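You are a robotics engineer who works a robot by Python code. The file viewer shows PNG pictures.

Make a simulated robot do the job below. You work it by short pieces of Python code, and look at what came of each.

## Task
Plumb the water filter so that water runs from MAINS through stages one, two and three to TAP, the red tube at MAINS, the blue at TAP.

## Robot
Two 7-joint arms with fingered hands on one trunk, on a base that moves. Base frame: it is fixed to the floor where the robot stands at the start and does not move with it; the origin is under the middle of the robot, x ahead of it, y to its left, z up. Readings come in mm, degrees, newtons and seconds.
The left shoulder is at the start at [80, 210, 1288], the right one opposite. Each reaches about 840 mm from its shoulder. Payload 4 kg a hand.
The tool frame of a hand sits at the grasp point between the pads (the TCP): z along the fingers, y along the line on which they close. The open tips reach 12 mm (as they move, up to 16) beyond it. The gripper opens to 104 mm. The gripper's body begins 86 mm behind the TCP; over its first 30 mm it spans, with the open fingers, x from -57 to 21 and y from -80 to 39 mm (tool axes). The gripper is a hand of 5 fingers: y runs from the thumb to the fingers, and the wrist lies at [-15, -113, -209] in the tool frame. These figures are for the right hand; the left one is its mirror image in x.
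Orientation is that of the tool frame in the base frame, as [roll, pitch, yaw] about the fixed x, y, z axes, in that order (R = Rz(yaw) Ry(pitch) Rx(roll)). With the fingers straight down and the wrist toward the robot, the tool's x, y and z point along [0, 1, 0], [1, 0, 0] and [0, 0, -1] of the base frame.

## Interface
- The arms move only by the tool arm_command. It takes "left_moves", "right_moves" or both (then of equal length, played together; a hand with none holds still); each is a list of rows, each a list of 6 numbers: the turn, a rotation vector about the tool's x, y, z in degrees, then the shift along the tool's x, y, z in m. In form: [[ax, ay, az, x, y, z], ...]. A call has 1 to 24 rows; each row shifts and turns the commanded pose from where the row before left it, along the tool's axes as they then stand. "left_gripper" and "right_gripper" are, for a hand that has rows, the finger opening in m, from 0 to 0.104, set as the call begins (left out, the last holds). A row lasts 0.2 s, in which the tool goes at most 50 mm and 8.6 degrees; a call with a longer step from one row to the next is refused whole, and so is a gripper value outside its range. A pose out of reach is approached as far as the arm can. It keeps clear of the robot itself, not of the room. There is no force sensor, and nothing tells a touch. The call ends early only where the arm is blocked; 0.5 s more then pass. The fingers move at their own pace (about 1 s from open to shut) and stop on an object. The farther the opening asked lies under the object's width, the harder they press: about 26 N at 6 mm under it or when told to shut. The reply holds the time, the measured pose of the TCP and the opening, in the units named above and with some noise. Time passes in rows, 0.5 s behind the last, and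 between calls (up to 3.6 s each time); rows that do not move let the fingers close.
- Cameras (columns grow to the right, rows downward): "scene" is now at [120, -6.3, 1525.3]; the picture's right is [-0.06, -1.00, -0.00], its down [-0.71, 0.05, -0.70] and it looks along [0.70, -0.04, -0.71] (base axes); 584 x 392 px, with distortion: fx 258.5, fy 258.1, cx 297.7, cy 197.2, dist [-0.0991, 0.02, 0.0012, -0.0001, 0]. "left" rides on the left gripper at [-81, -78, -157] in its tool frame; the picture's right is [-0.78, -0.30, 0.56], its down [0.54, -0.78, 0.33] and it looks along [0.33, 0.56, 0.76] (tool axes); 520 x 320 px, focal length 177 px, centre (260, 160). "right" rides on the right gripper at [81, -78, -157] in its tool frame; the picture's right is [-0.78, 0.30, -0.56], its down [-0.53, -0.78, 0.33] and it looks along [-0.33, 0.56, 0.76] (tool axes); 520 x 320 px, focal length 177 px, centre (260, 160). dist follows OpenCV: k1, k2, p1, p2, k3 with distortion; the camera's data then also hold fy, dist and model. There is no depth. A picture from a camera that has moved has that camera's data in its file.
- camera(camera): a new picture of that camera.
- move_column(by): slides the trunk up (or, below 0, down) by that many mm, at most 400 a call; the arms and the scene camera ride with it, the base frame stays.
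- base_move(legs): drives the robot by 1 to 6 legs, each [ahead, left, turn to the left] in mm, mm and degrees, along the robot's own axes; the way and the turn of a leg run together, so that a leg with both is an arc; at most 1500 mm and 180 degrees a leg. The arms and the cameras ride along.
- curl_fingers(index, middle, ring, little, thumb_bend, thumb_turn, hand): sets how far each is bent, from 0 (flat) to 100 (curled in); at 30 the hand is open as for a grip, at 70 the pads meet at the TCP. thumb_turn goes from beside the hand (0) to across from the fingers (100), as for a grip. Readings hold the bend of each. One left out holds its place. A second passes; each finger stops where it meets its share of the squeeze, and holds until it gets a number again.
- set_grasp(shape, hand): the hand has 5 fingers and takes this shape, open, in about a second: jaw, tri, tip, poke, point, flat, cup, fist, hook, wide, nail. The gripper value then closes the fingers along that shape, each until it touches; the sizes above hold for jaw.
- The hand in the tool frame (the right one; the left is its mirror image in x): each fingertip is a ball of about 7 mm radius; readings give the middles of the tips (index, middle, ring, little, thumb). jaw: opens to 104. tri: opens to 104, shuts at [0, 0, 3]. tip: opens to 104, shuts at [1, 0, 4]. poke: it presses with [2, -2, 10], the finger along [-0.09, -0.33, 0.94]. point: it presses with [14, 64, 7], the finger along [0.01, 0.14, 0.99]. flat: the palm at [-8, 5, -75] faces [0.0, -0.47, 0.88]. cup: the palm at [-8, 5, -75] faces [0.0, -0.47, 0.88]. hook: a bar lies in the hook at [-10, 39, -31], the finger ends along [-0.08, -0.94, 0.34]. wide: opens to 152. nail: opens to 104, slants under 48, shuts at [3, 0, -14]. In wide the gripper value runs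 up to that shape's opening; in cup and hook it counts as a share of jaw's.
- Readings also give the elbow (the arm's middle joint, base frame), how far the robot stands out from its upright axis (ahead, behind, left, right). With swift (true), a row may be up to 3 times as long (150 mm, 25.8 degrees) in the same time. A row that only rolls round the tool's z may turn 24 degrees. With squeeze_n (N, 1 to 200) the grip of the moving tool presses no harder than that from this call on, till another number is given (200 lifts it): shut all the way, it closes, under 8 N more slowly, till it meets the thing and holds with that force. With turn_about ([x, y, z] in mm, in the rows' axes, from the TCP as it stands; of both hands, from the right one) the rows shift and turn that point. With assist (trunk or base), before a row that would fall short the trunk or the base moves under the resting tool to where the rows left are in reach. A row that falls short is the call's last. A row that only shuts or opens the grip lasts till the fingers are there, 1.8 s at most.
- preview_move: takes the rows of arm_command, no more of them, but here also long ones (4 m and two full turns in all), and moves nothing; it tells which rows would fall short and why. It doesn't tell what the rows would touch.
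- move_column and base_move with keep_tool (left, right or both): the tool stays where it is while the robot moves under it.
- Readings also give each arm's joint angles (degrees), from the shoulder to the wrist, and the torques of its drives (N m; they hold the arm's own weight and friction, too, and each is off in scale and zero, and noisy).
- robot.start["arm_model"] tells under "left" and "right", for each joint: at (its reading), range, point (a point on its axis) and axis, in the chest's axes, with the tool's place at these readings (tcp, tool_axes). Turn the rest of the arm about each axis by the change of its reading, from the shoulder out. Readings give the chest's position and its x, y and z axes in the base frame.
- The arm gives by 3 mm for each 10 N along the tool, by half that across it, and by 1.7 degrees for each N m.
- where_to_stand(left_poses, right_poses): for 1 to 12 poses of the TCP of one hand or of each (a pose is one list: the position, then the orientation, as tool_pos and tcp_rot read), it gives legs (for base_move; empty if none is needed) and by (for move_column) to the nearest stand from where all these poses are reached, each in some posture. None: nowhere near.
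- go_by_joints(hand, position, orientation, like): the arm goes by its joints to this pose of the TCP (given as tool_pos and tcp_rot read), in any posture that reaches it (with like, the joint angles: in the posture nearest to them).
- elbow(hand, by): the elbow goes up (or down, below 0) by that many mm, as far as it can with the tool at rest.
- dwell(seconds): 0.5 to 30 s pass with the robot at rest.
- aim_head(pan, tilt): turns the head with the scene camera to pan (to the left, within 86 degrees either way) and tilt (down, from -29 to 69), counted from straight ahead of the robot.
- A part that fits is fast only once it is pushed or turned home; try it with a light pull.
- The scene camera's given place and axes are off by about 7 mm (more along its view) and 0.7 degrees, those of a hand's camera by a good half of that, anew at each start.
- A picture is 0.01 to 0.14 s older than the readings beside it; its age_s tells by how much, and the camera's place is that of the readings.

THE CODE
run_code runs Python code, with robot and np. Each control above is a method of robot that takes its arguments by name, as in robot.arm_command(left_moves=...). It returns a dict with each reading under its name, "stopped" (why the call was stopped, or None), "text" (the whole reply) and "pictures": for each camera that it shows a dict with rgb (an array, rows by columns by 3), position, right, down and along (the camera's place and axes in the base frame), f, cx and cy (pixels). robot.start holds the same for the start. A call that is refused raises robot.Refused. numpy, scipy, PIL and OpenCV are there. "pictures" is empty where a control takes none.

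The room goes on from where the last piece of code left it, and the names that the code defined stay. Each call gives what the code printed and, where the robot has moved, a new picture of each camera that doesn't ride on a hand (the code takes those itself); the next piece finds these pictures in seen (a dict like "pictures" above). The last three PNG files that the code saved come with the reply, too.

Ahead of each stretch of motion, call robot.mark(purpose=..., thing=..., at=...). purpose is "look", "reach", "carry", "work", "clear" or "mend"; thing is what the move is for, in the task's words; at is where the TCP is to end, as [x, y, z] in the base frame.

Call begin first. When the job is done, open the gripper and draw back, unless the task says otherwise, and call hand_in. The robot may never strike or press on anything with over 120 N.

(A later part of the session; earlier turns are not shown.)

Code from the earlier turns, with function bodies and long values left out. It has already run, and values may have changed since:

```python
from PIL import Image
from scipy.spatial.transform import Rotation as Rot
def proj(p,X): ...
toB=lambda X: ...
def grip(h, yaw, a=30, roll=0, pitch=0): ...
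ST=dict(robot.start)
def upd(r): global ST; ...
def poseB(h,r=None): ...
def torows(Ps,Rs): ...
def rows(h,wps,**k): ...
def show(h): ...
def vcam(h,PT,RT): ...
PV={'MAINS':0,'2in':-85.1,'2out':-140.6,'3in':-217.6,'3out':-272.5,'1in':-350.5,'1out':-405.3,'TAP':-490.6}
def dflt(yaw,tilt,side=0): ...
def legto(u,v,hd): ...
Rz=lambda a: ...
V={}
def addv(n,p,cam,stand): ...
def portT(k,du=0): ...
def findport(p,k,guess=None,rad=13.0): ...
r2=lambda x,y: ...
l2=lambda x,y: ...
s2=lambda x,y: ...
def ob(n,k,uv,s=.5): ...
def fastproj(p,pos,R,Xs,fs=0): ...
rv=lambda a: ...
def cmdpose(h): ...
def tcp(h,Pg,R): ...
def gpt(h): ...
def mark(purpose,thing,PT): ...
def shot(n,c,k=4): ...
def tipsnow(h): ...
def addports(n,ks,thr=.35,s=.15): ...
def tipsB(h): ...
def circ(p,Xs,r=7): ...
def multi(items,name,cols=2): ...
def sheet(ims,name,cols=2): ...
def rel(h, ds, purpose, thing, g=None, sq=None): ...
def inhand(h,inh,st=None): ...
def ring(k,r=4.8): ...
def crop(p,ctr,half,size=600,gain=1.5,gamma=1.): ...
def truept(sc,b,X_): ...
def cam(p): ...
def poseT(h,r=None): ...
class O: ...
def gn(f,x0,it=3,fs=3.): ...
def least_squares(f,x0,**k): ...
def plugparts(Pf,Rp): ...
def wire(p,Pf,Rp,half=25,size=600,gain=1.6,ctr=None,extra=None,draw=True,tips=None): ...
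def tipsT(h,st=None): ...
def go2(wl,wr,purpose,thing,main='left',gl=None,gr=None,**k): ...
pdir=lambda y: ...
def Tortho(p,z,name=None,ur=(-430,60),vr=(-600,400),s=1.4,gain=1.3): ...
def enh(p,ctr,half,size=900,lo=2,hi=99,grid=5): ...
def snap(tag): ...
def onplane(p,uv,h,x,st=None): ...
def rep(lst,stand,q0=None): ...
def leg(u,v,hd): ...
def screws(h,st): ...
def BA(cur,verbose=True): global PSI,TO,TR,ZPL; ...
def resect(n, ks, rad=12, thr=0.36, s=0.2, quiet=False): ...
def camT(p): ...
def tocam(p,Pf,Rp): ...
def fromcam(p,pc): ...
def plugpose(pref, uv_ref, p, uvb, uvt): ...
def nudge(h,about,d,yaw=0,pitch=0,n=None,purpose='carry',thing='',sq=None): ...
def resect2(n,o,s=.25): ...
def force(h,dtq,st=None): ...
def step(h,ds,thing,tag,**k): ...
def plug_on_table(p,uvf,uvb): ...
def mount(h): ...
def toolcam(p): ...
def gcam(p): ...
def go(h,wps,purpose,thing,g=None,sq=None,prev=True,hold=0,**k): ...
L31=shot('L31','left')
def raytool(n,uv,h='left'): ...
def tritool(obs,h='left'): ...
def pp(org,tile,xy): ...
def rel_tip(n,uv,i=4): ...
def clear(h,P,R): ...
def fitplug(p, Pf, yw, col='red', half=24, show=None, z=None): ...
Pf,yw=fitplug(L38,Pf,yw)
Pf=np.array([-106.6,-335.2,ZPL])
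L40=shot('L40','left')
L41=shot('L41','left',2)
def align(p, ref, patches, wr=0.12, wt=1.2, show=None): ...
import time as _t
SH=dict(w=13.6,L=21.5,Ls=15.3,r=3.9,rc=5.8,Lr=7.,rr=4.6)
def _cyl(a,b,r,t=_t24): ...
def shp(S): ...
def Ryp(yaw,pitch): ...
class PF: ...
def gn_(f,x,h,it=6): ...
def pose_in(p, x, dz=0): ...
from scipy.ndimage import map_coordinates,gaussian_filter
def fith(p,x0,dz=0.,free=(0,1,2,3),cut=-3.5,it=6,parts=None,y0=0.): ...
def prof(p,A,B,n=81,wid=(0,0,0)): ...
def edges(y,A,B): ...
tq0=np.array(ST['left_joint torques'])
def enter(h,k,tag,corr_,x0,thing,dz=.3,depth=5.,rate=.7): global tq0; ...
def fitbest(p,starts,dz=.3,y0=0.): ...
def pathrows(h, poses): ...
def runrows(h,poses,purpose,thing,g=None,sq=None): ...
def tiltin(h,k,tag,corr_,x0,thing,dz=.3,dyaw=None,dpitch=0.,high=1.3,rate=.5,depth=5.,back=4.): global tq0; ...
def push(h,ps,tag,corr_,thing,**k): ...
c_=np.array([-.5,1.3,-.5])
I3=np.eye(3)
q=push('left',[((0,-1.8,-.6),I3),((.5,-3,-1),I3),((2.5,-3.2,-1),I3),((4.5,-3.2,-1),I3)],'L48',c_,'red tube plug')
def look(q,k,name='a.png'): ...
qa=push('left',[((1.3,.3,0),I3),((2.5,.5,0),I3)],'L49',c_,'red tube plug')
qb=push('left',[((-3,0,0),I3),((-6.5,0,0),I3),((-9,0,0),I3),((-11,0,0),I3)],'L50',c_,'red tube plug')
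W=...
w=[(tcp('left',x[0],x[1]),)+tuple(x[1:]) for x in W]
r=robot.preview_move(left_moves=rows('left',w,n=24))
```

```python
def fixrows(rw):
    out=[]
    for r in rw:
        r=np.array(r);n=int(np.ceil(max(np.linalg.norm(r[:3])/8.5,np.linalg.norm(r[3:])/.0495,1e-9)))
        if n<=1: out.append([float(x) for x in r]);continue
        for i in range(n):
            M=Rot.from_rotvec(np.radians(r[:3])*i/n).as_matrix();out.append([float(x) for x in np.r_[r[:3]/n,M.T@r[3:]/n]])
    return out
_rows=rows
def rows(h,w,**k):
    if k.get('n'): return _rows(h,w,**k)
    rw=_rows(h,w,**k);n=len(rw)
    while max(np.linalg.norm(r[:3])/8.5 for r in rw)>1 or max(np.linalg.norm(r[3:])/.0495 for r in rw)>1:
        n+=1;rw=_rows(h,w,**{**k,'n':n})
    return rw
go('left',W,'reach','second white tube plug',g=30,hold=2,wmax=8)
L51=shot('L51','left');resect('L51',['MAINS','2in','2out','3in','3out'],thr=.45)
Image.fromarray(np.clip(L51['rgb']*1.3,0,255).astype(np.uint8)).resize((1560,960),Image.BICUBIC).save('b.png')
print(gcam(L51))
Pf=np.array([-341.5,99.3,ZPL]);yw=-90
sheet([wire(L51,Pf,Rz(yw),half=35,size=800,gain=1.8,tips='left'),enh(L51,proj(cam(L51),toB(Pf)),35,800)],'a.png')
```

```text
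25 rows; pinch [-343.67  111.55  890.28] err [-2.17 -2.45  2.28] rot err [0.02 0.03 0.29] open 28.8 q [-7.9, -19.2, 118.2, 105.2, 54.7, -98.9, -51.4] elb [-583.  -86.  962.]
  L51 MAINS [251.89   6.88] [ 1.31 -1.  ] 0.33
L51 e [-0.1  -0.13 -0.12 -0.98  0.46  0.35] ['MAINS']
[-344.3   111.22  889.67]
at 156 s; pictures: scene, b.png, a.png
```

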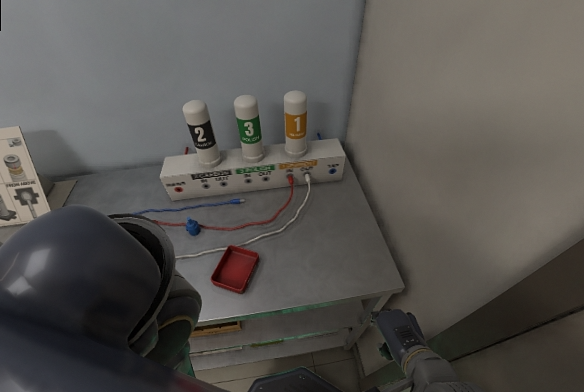

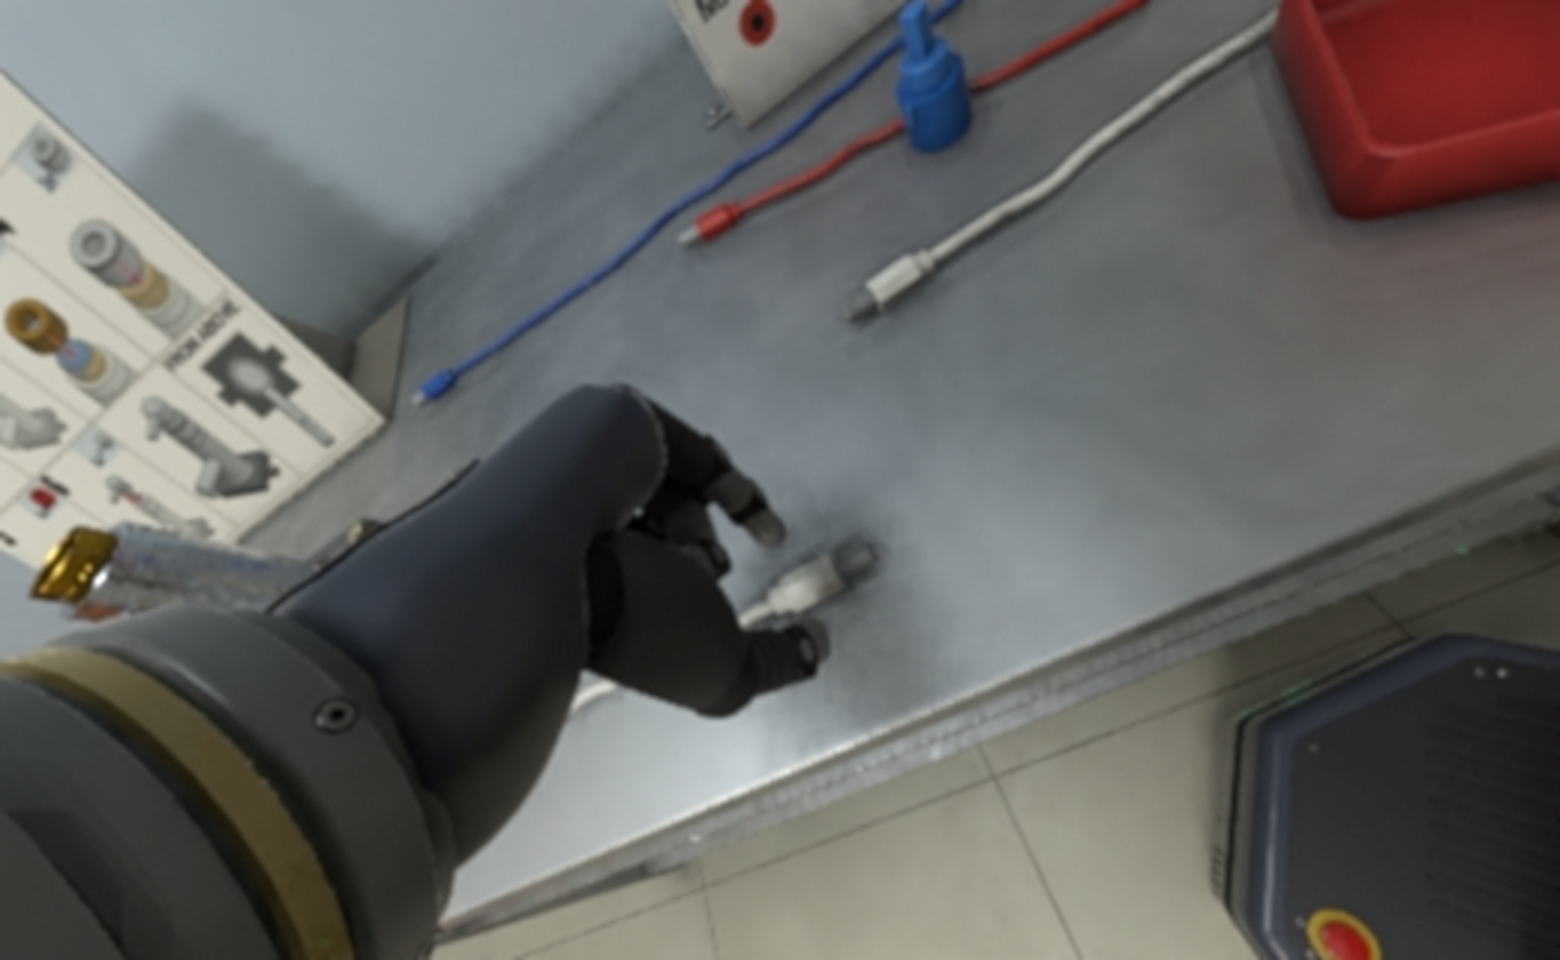

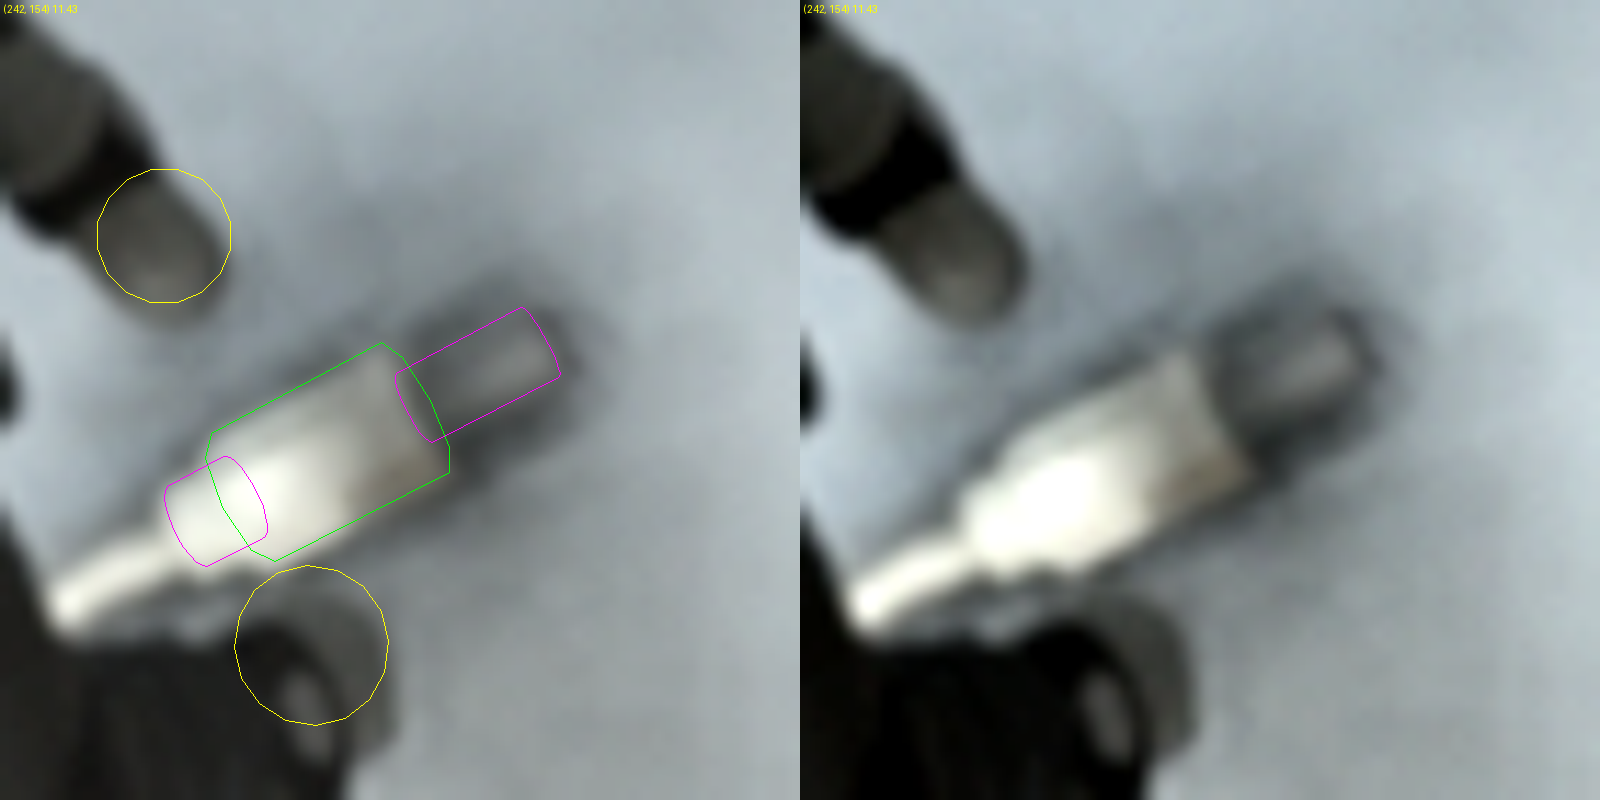

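```python
def pick(h,p,Pf,yw,tag,thing,sq=17,zc=866.0,back=14.5,side=2.5):
    global tq0
    tq0=np.array(ST[h+'_joint torques'])
    s=1 if h=='left' else -1
    tgt=np.r_[(Pf-back*pdir(yw)+s*side*pdir(yw+90))[:2],zc];d=tgt-gcam(p)
    P,R=toolcam(p);a=R@np.array([-s,0,0]);dy=yw-np.degrees(np.arctan2(a[1],a[0]));dy=(dy+180)%360-180
    print('d',d,'dyaw',dy)
    n=max(2,int(np.ceil((-d[2]-5)/7)),int(np.ceil(abs(dy)/6)));ps=[]
    for i in range(1,n+1):
        u=min(1,i/(n-.5));ps.append(((d[0]*u,d[1]*u,(d[2]+5)*i/n),Rz(dy*u)))
    ps+=[(d+[0,0,2],Rz(dy)),(d,Rz(dy))]
    runrows(h,ps,'reach',thing)
    print('down',gpt(h),force(h,np.array(ST[h+'_joint torques'])-tq0)[0])
    rel(h,[(0,0,0)],'reach',thing,g=0,sq=sq)
    q=shot(tag,h,3);P,R=toolcam(q)
    print('shut',gcam(q),np.array(ST[h+'_fingertips'])[[0,4]]@R.T+P,ST[h+'_fingertips'],force(h,np.array(ST[h+'_joint torques'])-tq0)[0])
    return q
Pf=np.array([-342.4,99.3,ZPL]);yw=-90.5
L52=pick('left',L51,Pf,yw,'L52','second white tube plug')
sheet([enh(L52,(270,190),25,800),enh(L40,(270,190),25,800)],'a.png')
```

```text
d [  4.53   2.56 -23.67] dyaw -0.810436612009255
down [-338.87  113.93  868.41] [ 0.35  0.18 -2.88]
pinch [-339.29  115.33  867.61] moved [-0.45  1.41 -0.8 ] turn [-0.   -0.4   0.15] open 16.5 stopped None tq [0.51, -5.78, 1.45, 4.55, -0.11, -0.03, -0.12]
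shut [-337.51  113.38  868.34] [[-322.31  113.27  868.36]
 [-356.41  113.63  869.72]] [[0.1, 15.2, 3.5], [8.2, -4.4, -46.6], [25.0, -7.2, -56.1], [36.4, -8.9, -62.4], [-0.2, -18.9, 2.1]] [-0.64  0.13 -5.27]
at 158 s; pictures: scene, a.png
```

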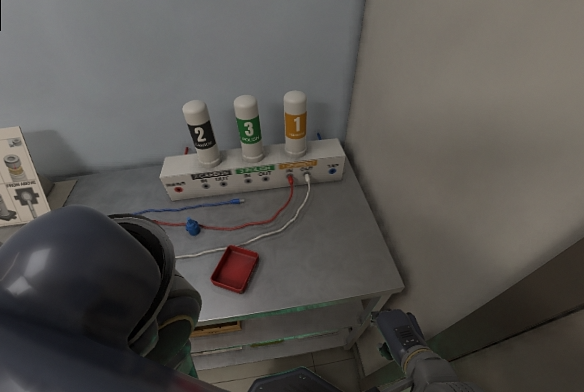

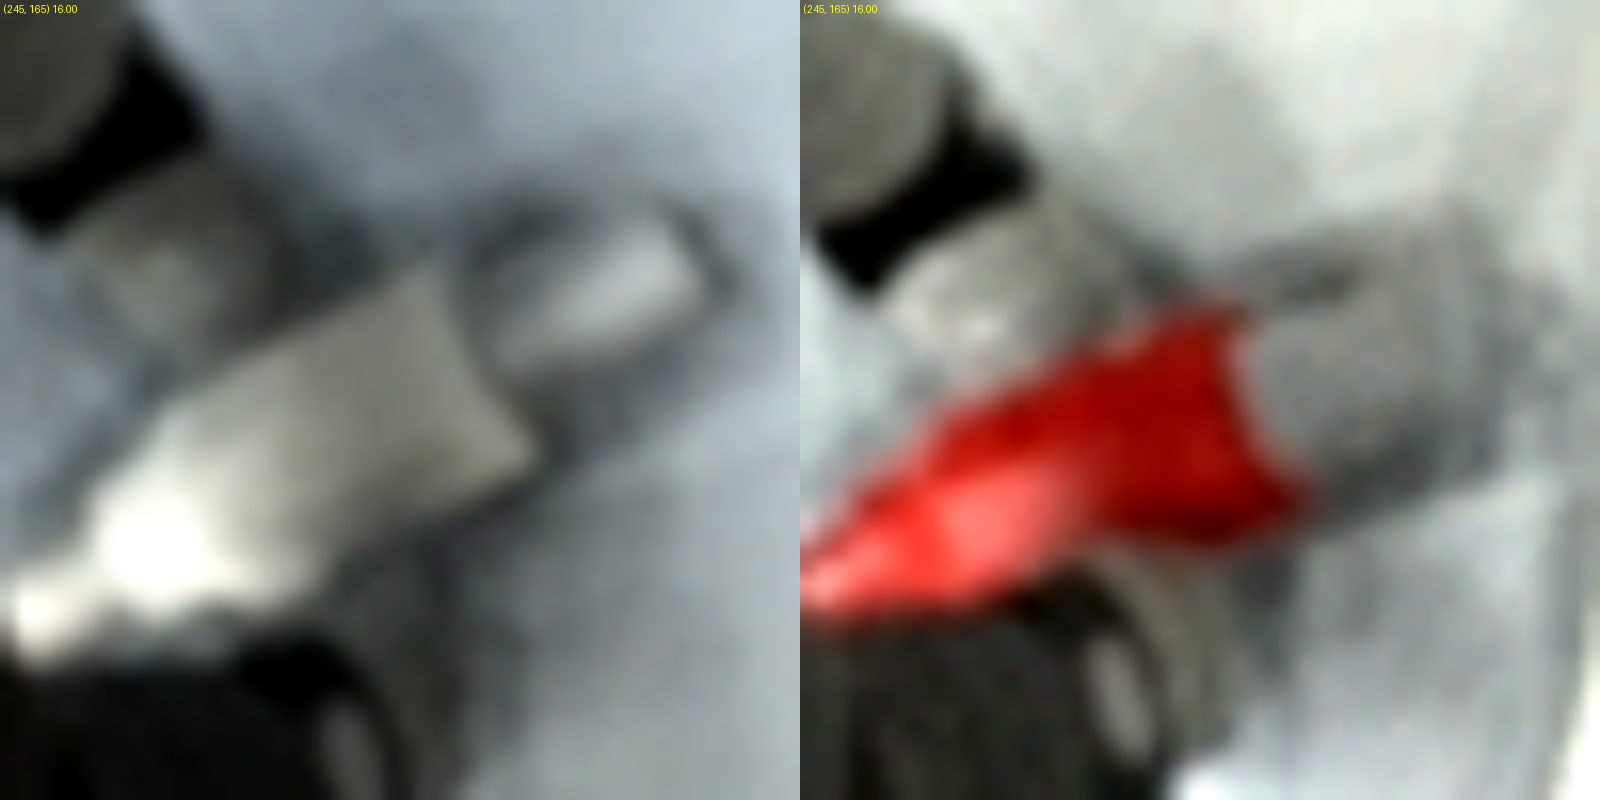

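```python
r=upd(robot.camera(camera='left'));print([k for k in r][:12],ST['t'],ST['left_opening'],ST['left_fingertips'],ST['left_bend'])
L53=shot('L53','left',3)
x,rms,sd,Pf_,R_,F=fith(L53,[14.5,-3,0,0],dz=.3,free=(0,1,2),cut=-4,y0=-90.5);print('L53',x,rms,sd,gcam(L53))
sheet([enh(L53,(270,190),25,600)]+F.pair,'a.png',3)
W=[(gpt('left')+[0,0,14],poseT('left')[1],7),((-275,-10,902),grip('left',-62,7,0),30),((-185,-135,904),grip('left',-50,7,0),30),((-100,-206,907),grip('left',-16,7,-2),24),((-47.5,PV['3in']+4.5,908.5),grip('left',2,8,-4),14)]
w=[(tcp('left',x[0],x[1]),)+tuple(x[1:]) for x in W]
print(len(rows('left',w,wmax=7.5)),robot.preview_move(left_moves=rows('left',w,n=24))['text'][:300])
```

```text
['stopped', 'text', 'taken', 'pictures'] 158.1 16.5 [[0.1, 15.2, 3.5], [8.2, -4.4, -46.6], [25.0, -7.2, -56.1], [36.4, -8.9, -62.4], [-0.2, -18.9, 2.1]] [62.0, 93.0, 95.0, 96.0, 62.0, 100.0]
L53 [14.61 -4.17  6.51  0.  ] 0.49554505821387534 [0.2  0.38 1.1 ] [-337.51  113.38  868.34]
24 every row is in reach
left fingertips at the last pose, as now bent (base frame): [[1056.0, -367.0, 907.0], [1046.0, -393.0, 955.0], [1029.0, -400.0, 961.0], [1018.0, -404.0, 965.0], [1063.0, -400.0, 906.0]]
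at 158 s; pictures: scene, a.png
```

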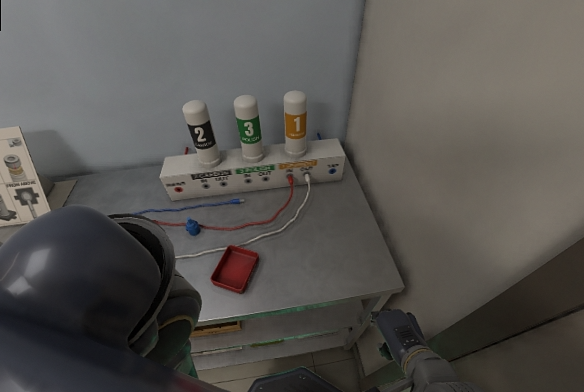

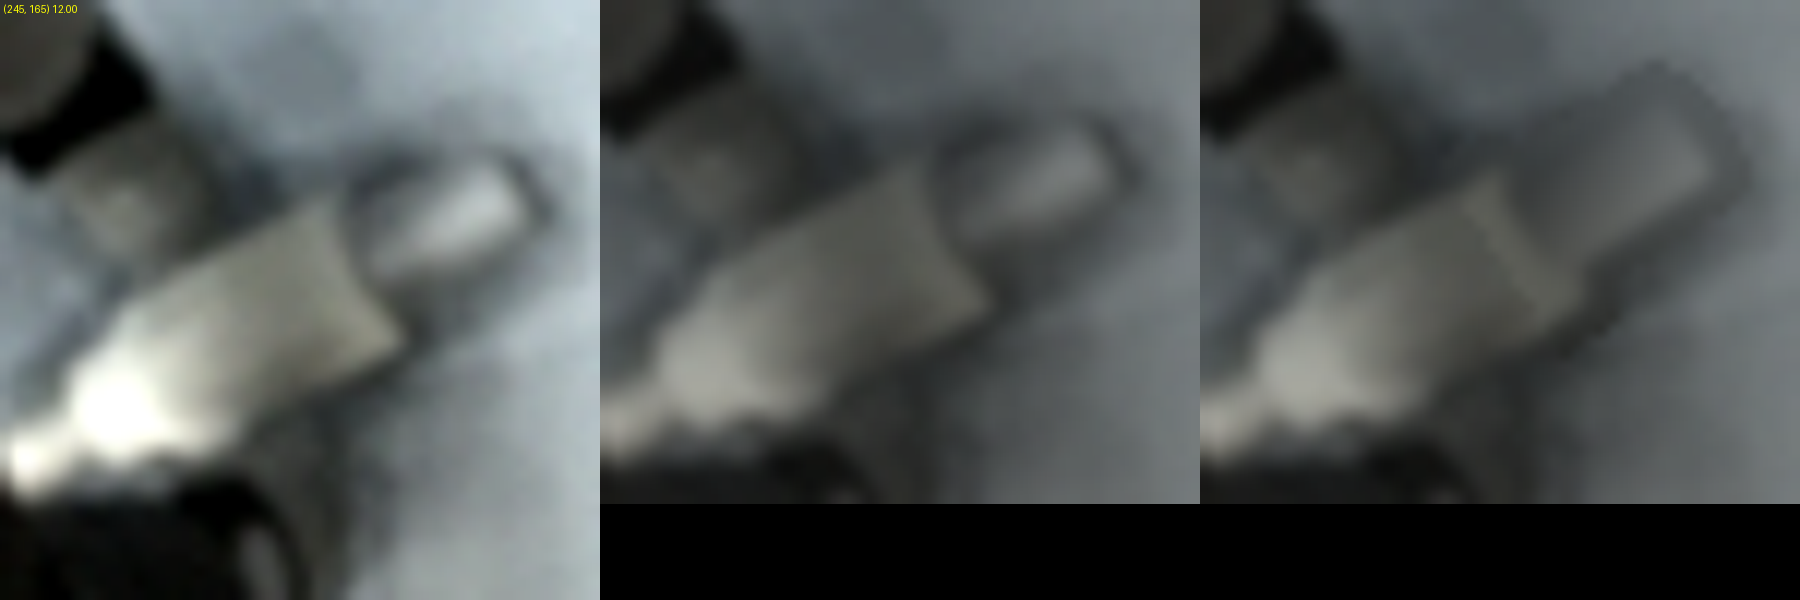

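```python
rel('left',[(0,0,1.0),(0,0,0),(0,0,0)],'reach','second white tube plug')
L54=shot('L54','left',3);P,R=toolcam(L54)
print('shut',gcam(L54),np.array(ST['left_fingertips'])[[0,4]]@R.T+P,ST['left_fingertips'],ST['left_bend'],force('left',np.array(ST['left_joint torques'])-tq0)[0])
sheet([enh(L54,(270,190),25,800),enh(L40,(270,190),25,800)],'a.png')
```

```text
pinch [-339.23  114.51  867.41] moved [ 0.05 -0.82 -0.2 ] turn [-0.   -0.1   0.01] open 9.4 stopped None tq [0.25, -5.51, 1.04, 6.14, 0.43, 0.19, -0.02]
shut [-339.63  114.21  868.08] [[-329.67  111.13  867.83]
 [-354.11  115.4   868.77]] [[-2.9, 10.0, 4.1], [8.2, -3.1, -52.5], [24.2, -7.0, -61.0], [36.6, -8.0, -65.1], [0.9, -14.5, 2.7]] [67.0, 97.0, 99.0, 99.0, 64.0, 100.0] [ 0.6  -0.25 -1.57]
at 159 s; pictures: scene, a.png
```

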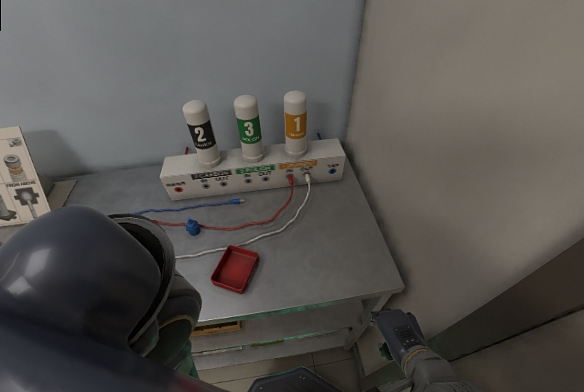

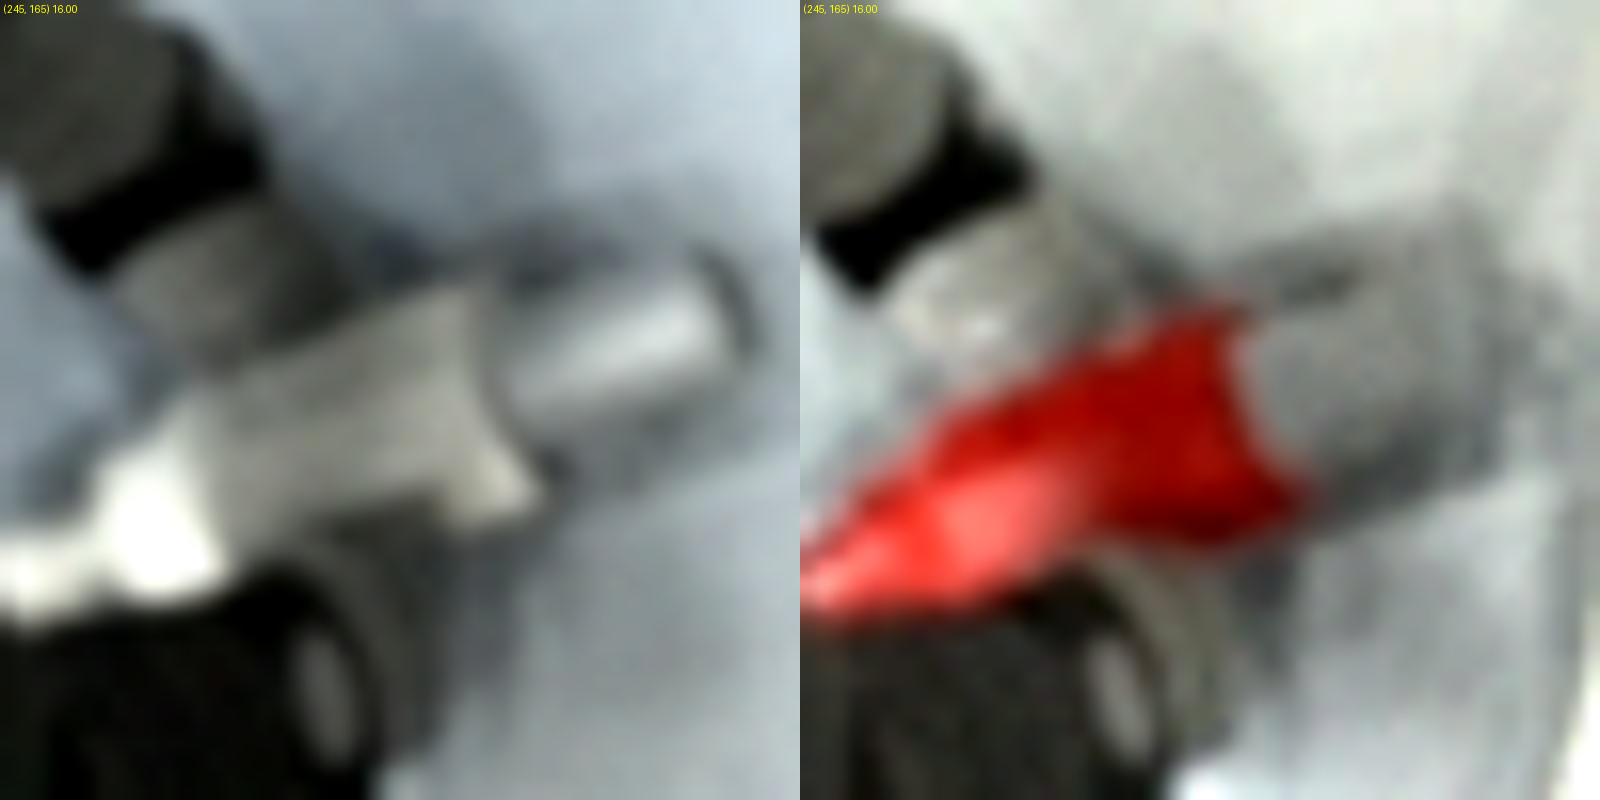

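```python
def _res(s,Pf,Rp,parts,img=False):
    a,b=s.rend(Pf,Rp,parts);g=1-a-b;w=s.w
    A=np.stack([g,g*s.al/10,g*s.ac/10,a,a*s.ac/10,b,b*s.ac/10,b*s.al/10],-1);co=np.linalg.lstsq(A[w],s.I[w],rcond=None)[0]
    if img: return np.where(w[...,None],A@co,s.I)
    return ((A[w]@co-s.I[w])/s.I[w].std()).ravel()
PF.res=_res
for n,x0 in(('L22',[11,-4,0,0]),('L41',[14,-4,0,5]),('L45',[15,-4,0,5]),('L46',[15,-4,0,10])):
    t0=_t.time();x,rms,sd,*_=fitbest(V[n],[np.array(x0)+[0,0,a,b] for a in(0,-4,4,-8,8) for b in(0,-7,7)]);print(n,x,round(rms,3),sd,round(_t.time()-t0,2))
def tiltin(h,k,tag,corr_,x0,thing,dz=.3,dyaw=None,dpitch=0.,high=1.2,rate=.3,depth=5.,back=5.,thr=.33,use=None,ylim=(-4,4)):
    global tq0
    p=shot(tag,h,1)
    st=[np.array(x0)+[0,0,a,b] for a in(0,-4,4,-8,8) for b in(0,-7,7)]
    x,rms,sd,Pf_,R_,F=fitbest(p,st,dz)
    T=Pf_+R_[:,0]*SH['Ls']+corr_;Q=gcam(p)+corr_;print('fit',x,round(rms,3),sd,'tip',T,'g',Q)
    if rms>thr or abs(x[0]-x0[0])>3.5 or not -10<x[3]<26 or abs(x[2])>15: print('fit doubtful');sheet(F.pair,'a.png',2);return None
    dyaw=float(np.clip(-x[2],*ylim)) if dyaw is None else dyaw
    M=Ryp(dyaw,dpitch);arm=M@(T-Q);H=portT(k)
    at=lambda u,z:np.array([u,H[1],H[2]+z-rate])-arm-Q
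    d1=at(-3.,high);lev=arm[2]+rate-dz;Lh=np.linalg.norm(arm[[0,2]])-arm[0]
    n=max(2,int(np.ceil((d1[0]-3)/13)));ps=[]
    for i in range(1,n+1):
        u=min(1,i/(n-.4));ps.append((np.array([(d1[0]-3)*i/n,d1[1]*u,d1[2]*u]),Ryp(dyaw*u,dpitch*u)))
    ps+=[(d1,M),(at(-.5,high),M),(at(1.2,high-.3),M),(at(2,high-1.5),M),(at(2.5,high-2.7),M)]
    e=at(2.5,0)
    for s in(.25,.6,1.): ps.append((e+[(depth-2.5-Lh)*s,0,lev*s],Ryp(dyaw,dpitch+back*s)))
    tq0=np.array(ST[h+'_joint torques'])
    runrows(h,ps,'work',thing);sheet(F.pair,'a.png',2)
    q=shot(tag+'b',h,3);print('asked',ps[-1][0],'got',gcam(q)-gcam(p),'g',gcam(q)+corr_,'tip depth if in',(gcam(q)+corr_)[0]+x[0]+SH['Ls'],'F',force(h,np.array(ST[h+'_joint torques'])-tq0)[0],ST[h+'_fingertips'])
    return q
W=[(gpt('left')+[0,0,14],poseT('left')[1],7),((-275,-10,900),grip('left',-60,7,0),32),((-190,-140,903),grip('left',-45,7,0),32),((-125,-205,906),grip('left',-12,7,-2),24),((-85,PV['3in']+5,907),grip('left',4,8,-4.5),16)]
go('left',W,'carry','second white tube plug',wmax=7.5)
c_=np.array([-.3,1.2,-.5])
q=tiltin('left','3in','L55',c_,[15.5,-4.3,-2,7],'second white tube plug',ylim=(-4,2))
p=V['L55'];Image.fromarray(np.clip(p['rgb']*1.3,0,255).astype(np.uint8)).resize((1560,960),Image.BICUBIC).save('b.png')
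if q: sheet([enh(p,(270,190),30,800),enh(q,(270,190),30,800)],'c.png')
```

```text
L22 [10.71 -4.3  -4.16  4.66] 0.146 [0.09 0.11 0.61 1.24] 0.28
L41 [13.58 -4.22 -5.31  9.05] 0.128 [0.11 0.11 0.48 0.93] 0.28
L45 [16.11 -4.57  7.39  9.13] 0.101 [0.08 0.09 0.56 0.86] 0.27
L46 [16.44 -5.12 -0.85 14.39] 0.121 [0.12 0.12 0.5  0.73] 0.27
22 rows; pinch [ -84.87 -217.25  906.13] err [ 0.15  0.33 -0.86] rot err [0.15 0.27 0.3 ] open 9.2 q [-25.9, 77.2, 103.3, 72.2, -126.0, -68.3, 102.3] elb [-405. -418. 1186.]
fit [ 25.86  -2.71 -19.12  45.64] 0.824 [1.81 1.83 5.25 1.92] tip [ -57.72 -230.15  934.93] g [ -85.17 -217.92  904.91]
fit doubtful
at 165 s; pictures: scene, a.png, b.png
```

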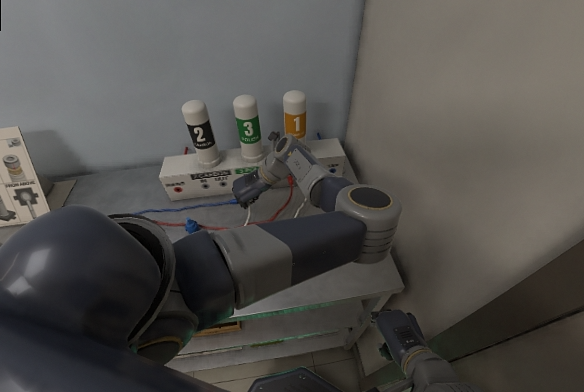

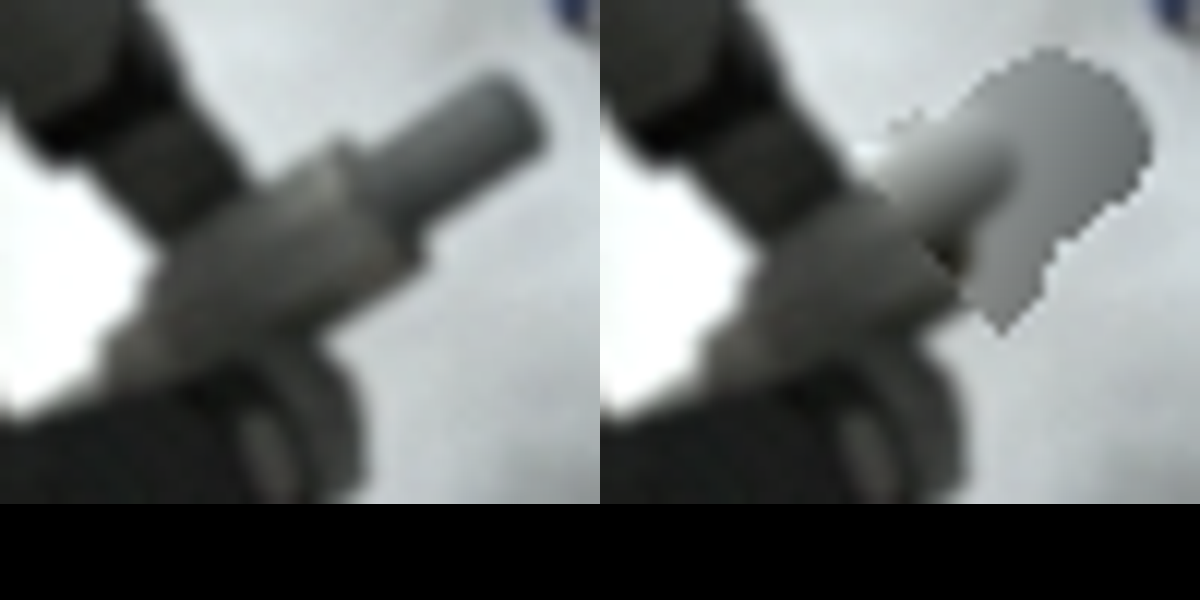

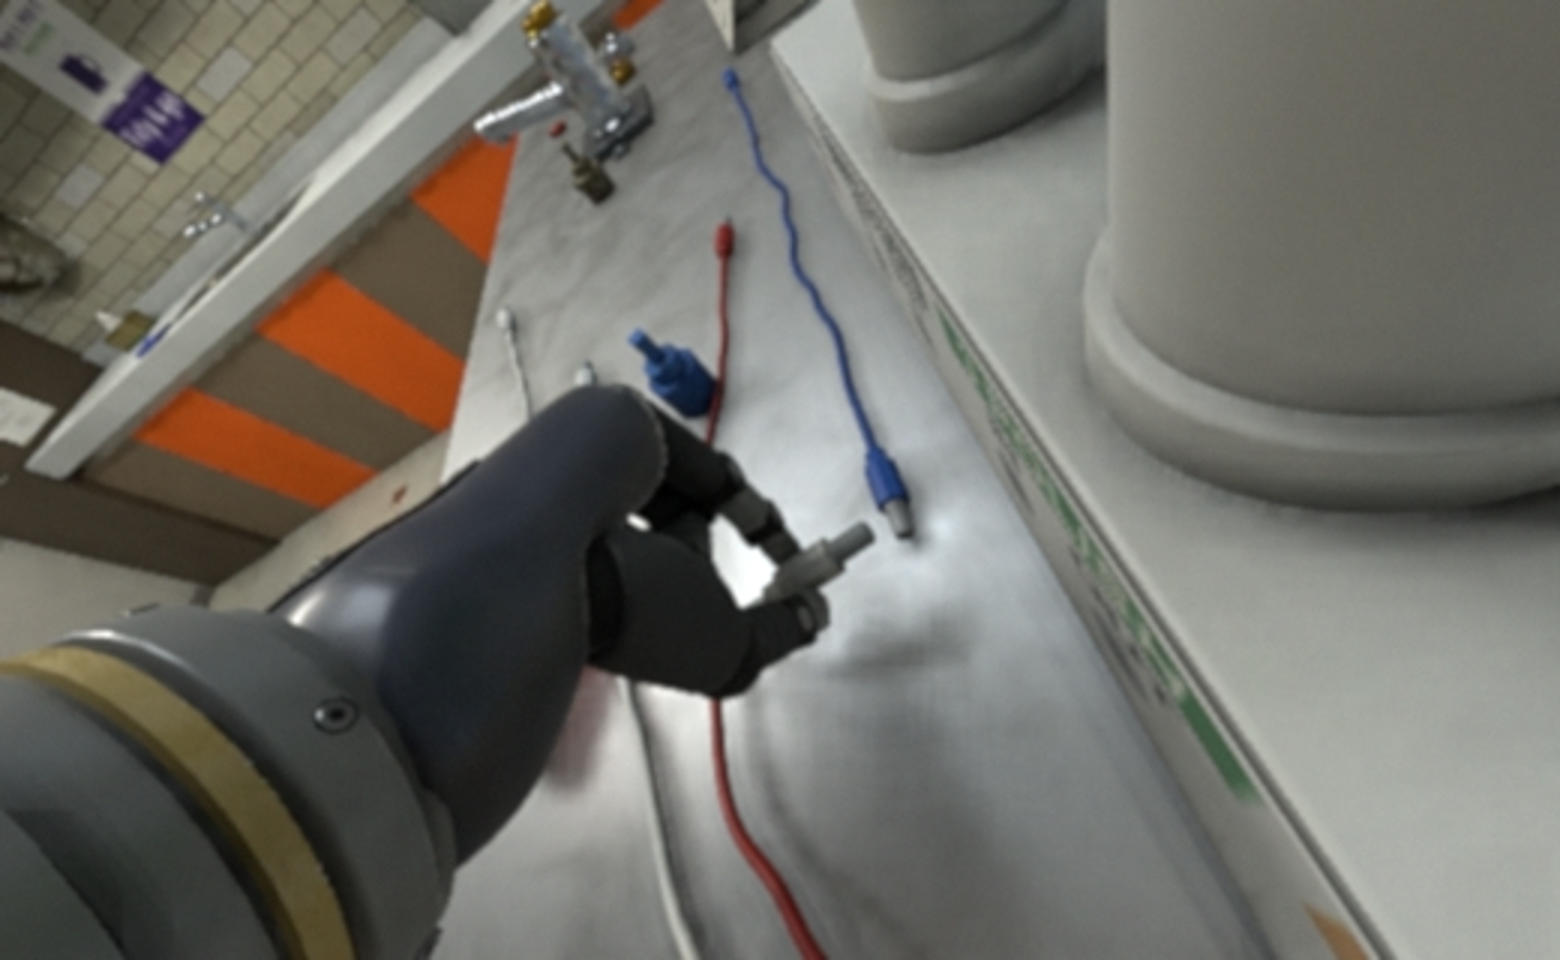

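```python
def fitany(p,dz=.3,y0=0.,lat=-4.3):
    # find the stem tip as the farthest dark spot, start the fit from there
    F=PF(p);Q=gcam(p);g=gaussian_filter(F.I.mean(2),.5);s=1 if p['cam']=='left' else -1
    best=None;parts=shp(SH)
    A=F.uv(Q+Rz(y0)@[0,s*lat,dz]);cand=[]
    for ax in(11,14,17,20):
        for yw_ in(-10,-5,0,5,10,15):
            for pt in(2,14):
                R_=Ryp(y0+s*yw_,pt);P_=Q+Rz(y0)@[0,s*lat,dz]+R_[:,0]*ax
                ins=F.uv(P_+np.outer([4,8,12,13.5,13,13],R_[:,0])+np.outer([0,0,0,0,2,-2],R_[:,1]))
                out=F.uv(P_+np.outer([19.5,19,19,12,12,6,6],R_[:,0])+np.outer([0,3,-3,7,-7,7.5,-7.5],R_[:,1]))
                v=lambda u:map_coordinates(g,[u[:,1]-F.box[1],u[:,0]-F.box[0]],order=1,mode='nearest')
                cand.append((abs(np.mean(v(out))-np.mean(v(ins)))-.5*np.std(v(out)),[ax,s*lat,s*yw_,pt]))
    cand.sort(key=lambda c:-c[0])
    return fith(p,cand[0][1],dz=dz,cut=-2.8,it=5,y0=y0)
_oldinit=PF.__init__
def _init(s,p,box=None,tips=True): _oldinit(s,p,box or((246,162,302,210) if p['cam']=='left' else(218,162,274,210)))
PF.__init__=_init
for n in('L22','L41','L42','L43','L45','L46','L55'):
    t0=_t.time();x,rms,sd,Pf_,R_,F=fitany(V[n]);print(n,x,round(rms,3),sd,round(_t.time()-t0,2),Pf_+R_[:,0]*SH['Ls'])
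p=V['L55'];print(p['st']['left_fingertips'],p['st']['left_bend'])
g0=gcam(p);q=dict(p);V['L55x']=q
resect('L55x',['2out','3in','3out'],thr=.7);print(gcam(q)-g0)
q=dict(p);align(q,L31,[((-43,-194,868),(13,0,0),(0,22,0),L41),((-129,-51,880),(25,0,0),(0,0,22),L41),((-43,-194,868),(13,0,0),(0,22,0),L31),((-129,-51,880),(25,0,0),(0,0,22),L31)][2:]);print(gcam(q)-g0)
sheet([enh(p,(270,190),30,600),enh(L54,(270,190),30,600),wire(p,Pf_,R_,half=40,size=600,gain=1.3,ctr=(365,205),extra=[ring('3in'),ring('3in',11),ring('3out'),ring('3out',11)])]+F.pair,'a.png',3)
```

```text
L22 [10.66 -4.35 -3.42  3.06] 0.144 [0.07 0.12 0.5  0.95] 0.24 [ -24.39 -419.37  911.3 ]
L41 [13.58 -4.29 -5.12  9.12] 0.128 [0.1  0.11 0.49 0.85] 0.25 [ -14.3  -361.29  913.96]
L42 [13.92 -4.49 -6.27 18.08] 0.132 [0.14 0.12 0.44 0.65] 0.27 [ -16.7  -361.72  918.09]
L43 [14.51 -4.42 -7.34 21.91] 0.123 [0.14 0.12 0.44 0.53] 0.27 [ -15.72 -362.62  920.24]
L45 [16.32 -4.58  5.98 11.5 ] 0.099 [0.08 0.1  0.44 0.72] 0.29 [ -15.54 -355.27  913.2 ]
L46 [16.37 -5.08 -0.77 14.01] 0.12 [0.11 0.12 0.44 0.69] 0.27 [ -15.66 -359.54  914.39]
L55 [20.12 -4.11  7.3   7.58] 0.111 [0.11 0.13 0.64 1.09] 0.24 [ -49.65 -218.72  910.44]
[[-2.9, 10.0, 4.1], [8.4, -2.3, -59.4], [25.2, -4.4, -66.6], [37.0, -5.8, -69.9], [-4.1, -13.8, 3.0]] [67.0, 100.0, 100.0, 100.0, 65.0, 99.0]
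  L55x 2out [307.32 109.41] [-0.42  0.68] 0.36
  L55x 3in [338.41 161.08] [0.6  2.17] 0.3
  L55x 3out [372.82 218.27] [0.97 2.53] 0.35
L55x e [ 0.04  0.07  0.07  0.11 -1.54  1.51] ['2out', '3in', '3out']
[ 0.56  2.17 -0.51]
 patch [ -43 -194  868] at [299.33 170.94] shift [0.01 0.22] res 0.37
 patch [-129  -51  880] at [228.91 124.74] shift [-1.47 -0.01] res 0.25
e [ 0.01  0.11  0.07  0.57 -0.2   1.85] res [-1.4  0.   2.  -0.1]
[ 0.37  1.09 -1.71]
at 165 s; pictures: a.png
```

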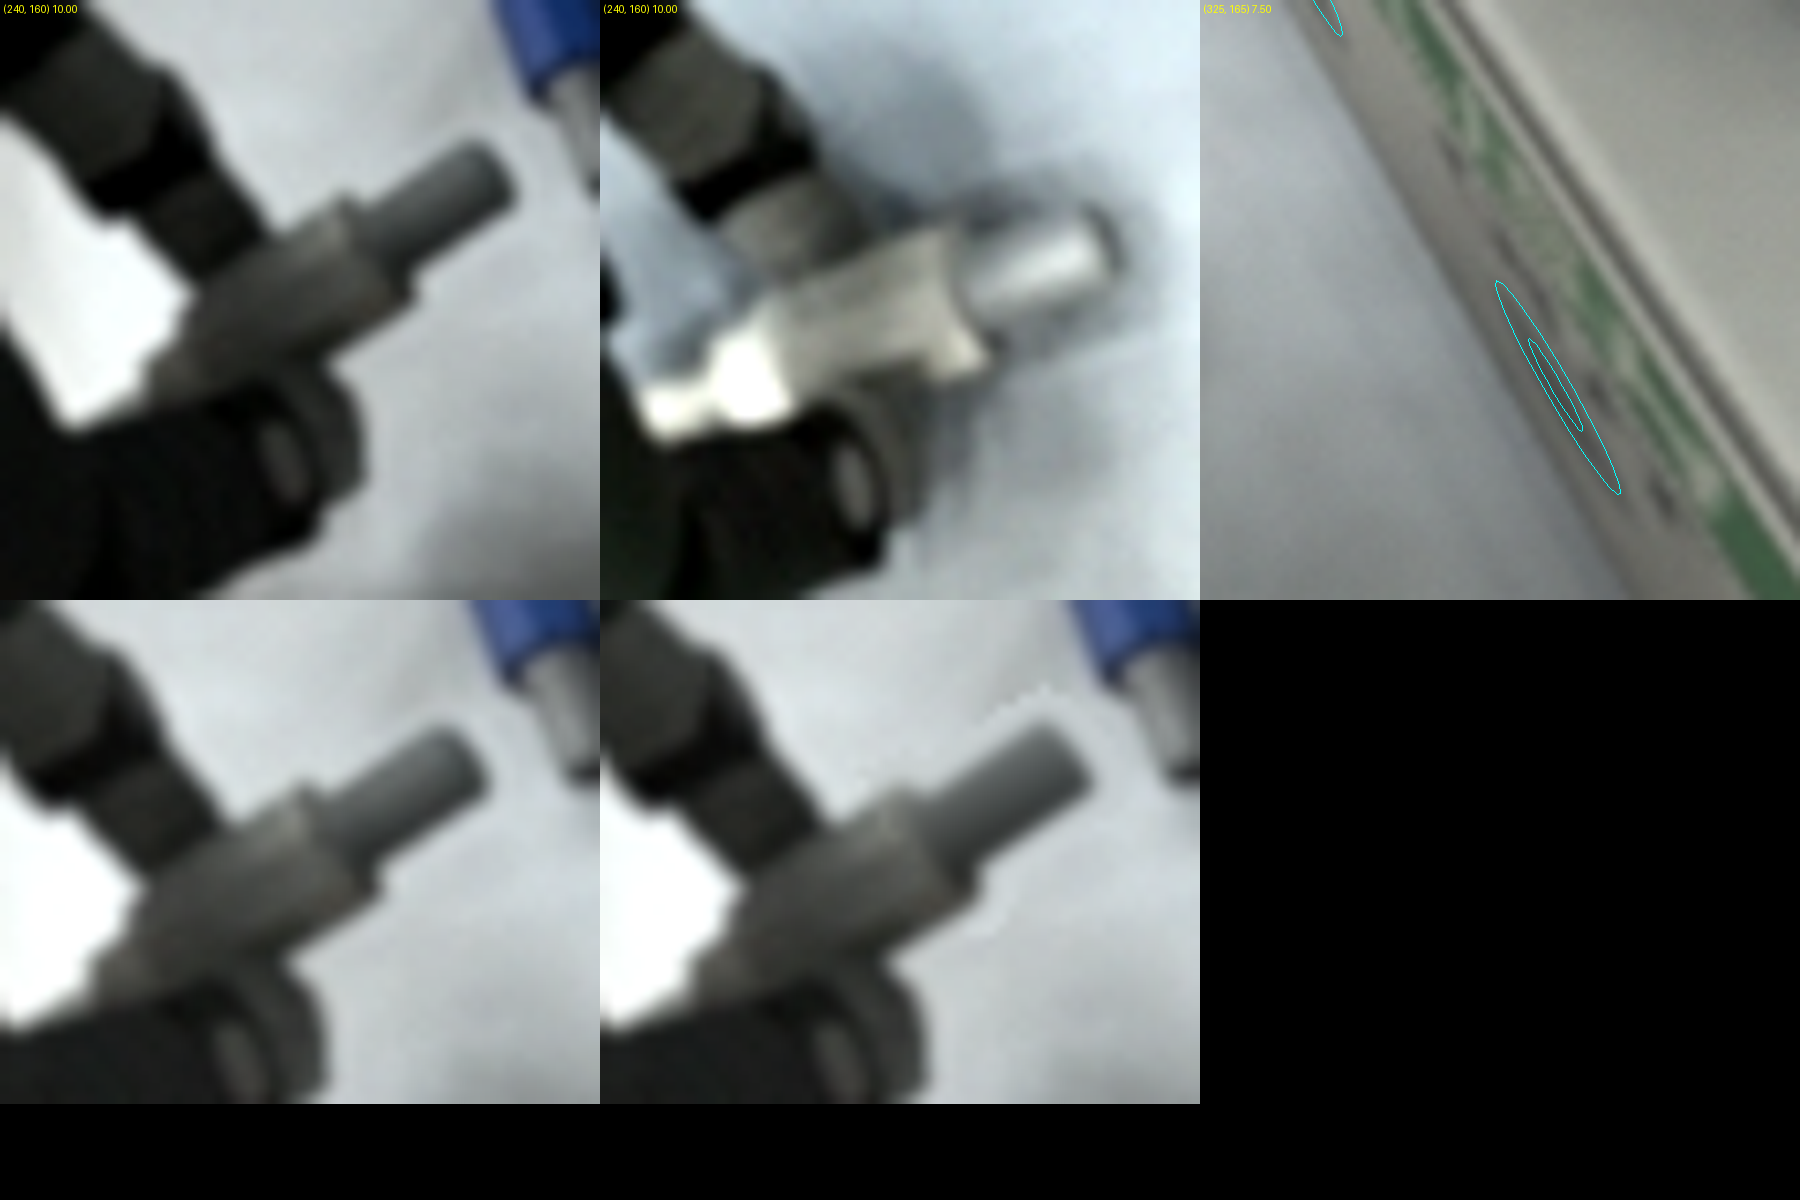

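```python
def tiltin(h,k,tag,corr_,thing,dz=.3,dyaw=None,dpitch=0.,high=1.2,rate=.3,depth=5.,back=5.,thr=.28,ylim=(-4,4),lat=-4.3,res=None):
    global tq0
    p=shot(tag,h,1)
    x,rms,sd,Pf_,R_,F=fitany(p,dz,lat=lat)
    if res:
        q=dict(p);V[tag+'x']=q;o=resect(tag+'x',res,thr=.45,quiet=True)
        if len(o)>=2: corr_=gcam(q)-gcam(p);print('corr',corr_)
    T=Pf_+R_[:,0]*SH['Ls']+corr_;Q=gcam(p)+corr_;print('fit',x,round(rms,3),sd,'tip',T,'g',Q)
    if rms>thr or not 8<x[0]<24 or not -10<x[3]<26 or abs(x[2])>16: print('fit doubtful');sheet(F.pair,'a.png',2);return None
    dyaw=float(np.clip(-x[2],*ylim)) if dyaw is None else dyaw
    M=Ryp(dyaw,dpitch);arm=M@(T-Q);H=portT(k)
    at=lambda u,z:np.array([u,H[1],H[2]+z-rate])-arm-Q
    d1=at(-3.,high);lev=arm[2]+rate-dz;Lh=np.linalg.norm(arm[[0,2]])-arm[0]
    n=max(2,int(np.ceil((d1[0]-3)/13)));ps=[]
    for i in range(1,n+1):
        u=min(1,i/(n-.4));ps.append((np.array([(d1[0]-3)*i/n,d1[1]*u,d1[2]*u]),Ryp(dyaw*u,dpitch*u)))
    ps+=[(d1,M),(at(-.5,high),M),(at(1.2,high-.3),M),(at(2,high-1.5),M),(at(2.5,high-2.7),M)]
    e=at(2.5,0)
    for s in(.25,.6,1.): ps.append((e+[(depth-2.5-Lh)*s,0,lev*s],Ryp(dyaw,dpitch+back*s)))
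    tq0=np.array(ST[h+'_joint torques'])
    runrows(h,ps,'work',thing);sheet(F.pair,'a.png',2)
    q=shot(tag+'b',h,3);print('asked',ps[-1][0],'got',gcam(q)-gcam(p),'g',gcam(q)+corr_,'tip depth if in',(gcam(q)+corr_)[0]+x[0]+SH['Ls'],'F',force(h,np.array(ST[h+'_joint torques'])-tq0)[0],ST[h+'_fingertips'])
    return q
c_=np.array([.5,2.,-.7])
q=tiltin('left','3in','L56',c_,'second white tube plug',ylim=(-6,2),back=7)
if q:
    Image.fromarray(np.clip(q['rgb']*1.3,0,255).astype(np.uint8)).resize((1560,960),Image.BICUBIC).save('b.png');look(q,'3in','c.png')
```

```text
fit [19.08 -3.81  1.83  7.58] 0.113 [0.11 0.13 0.46 0.81] tip [ -49.93 -220.13  909.38] g [ -84.39 -217.42  904.49]
asked [54.69 -1.37  4.39] got [54.8   1.25  4.69] g [ -29.58 -216.17  909.18] tip depth if in 5.195501246947362 F [ 1.06 -1.97  5.84] [[-2.9, 10.0, 4.1], [8.4, -2.3, -59.4], [25.2, -4.4, -66.6], [37.0, -5.8, -69.9], [-1.1, -14.6, 2.8]]
at 170 s; pictures: scene, a.png, b.png, c.png
```

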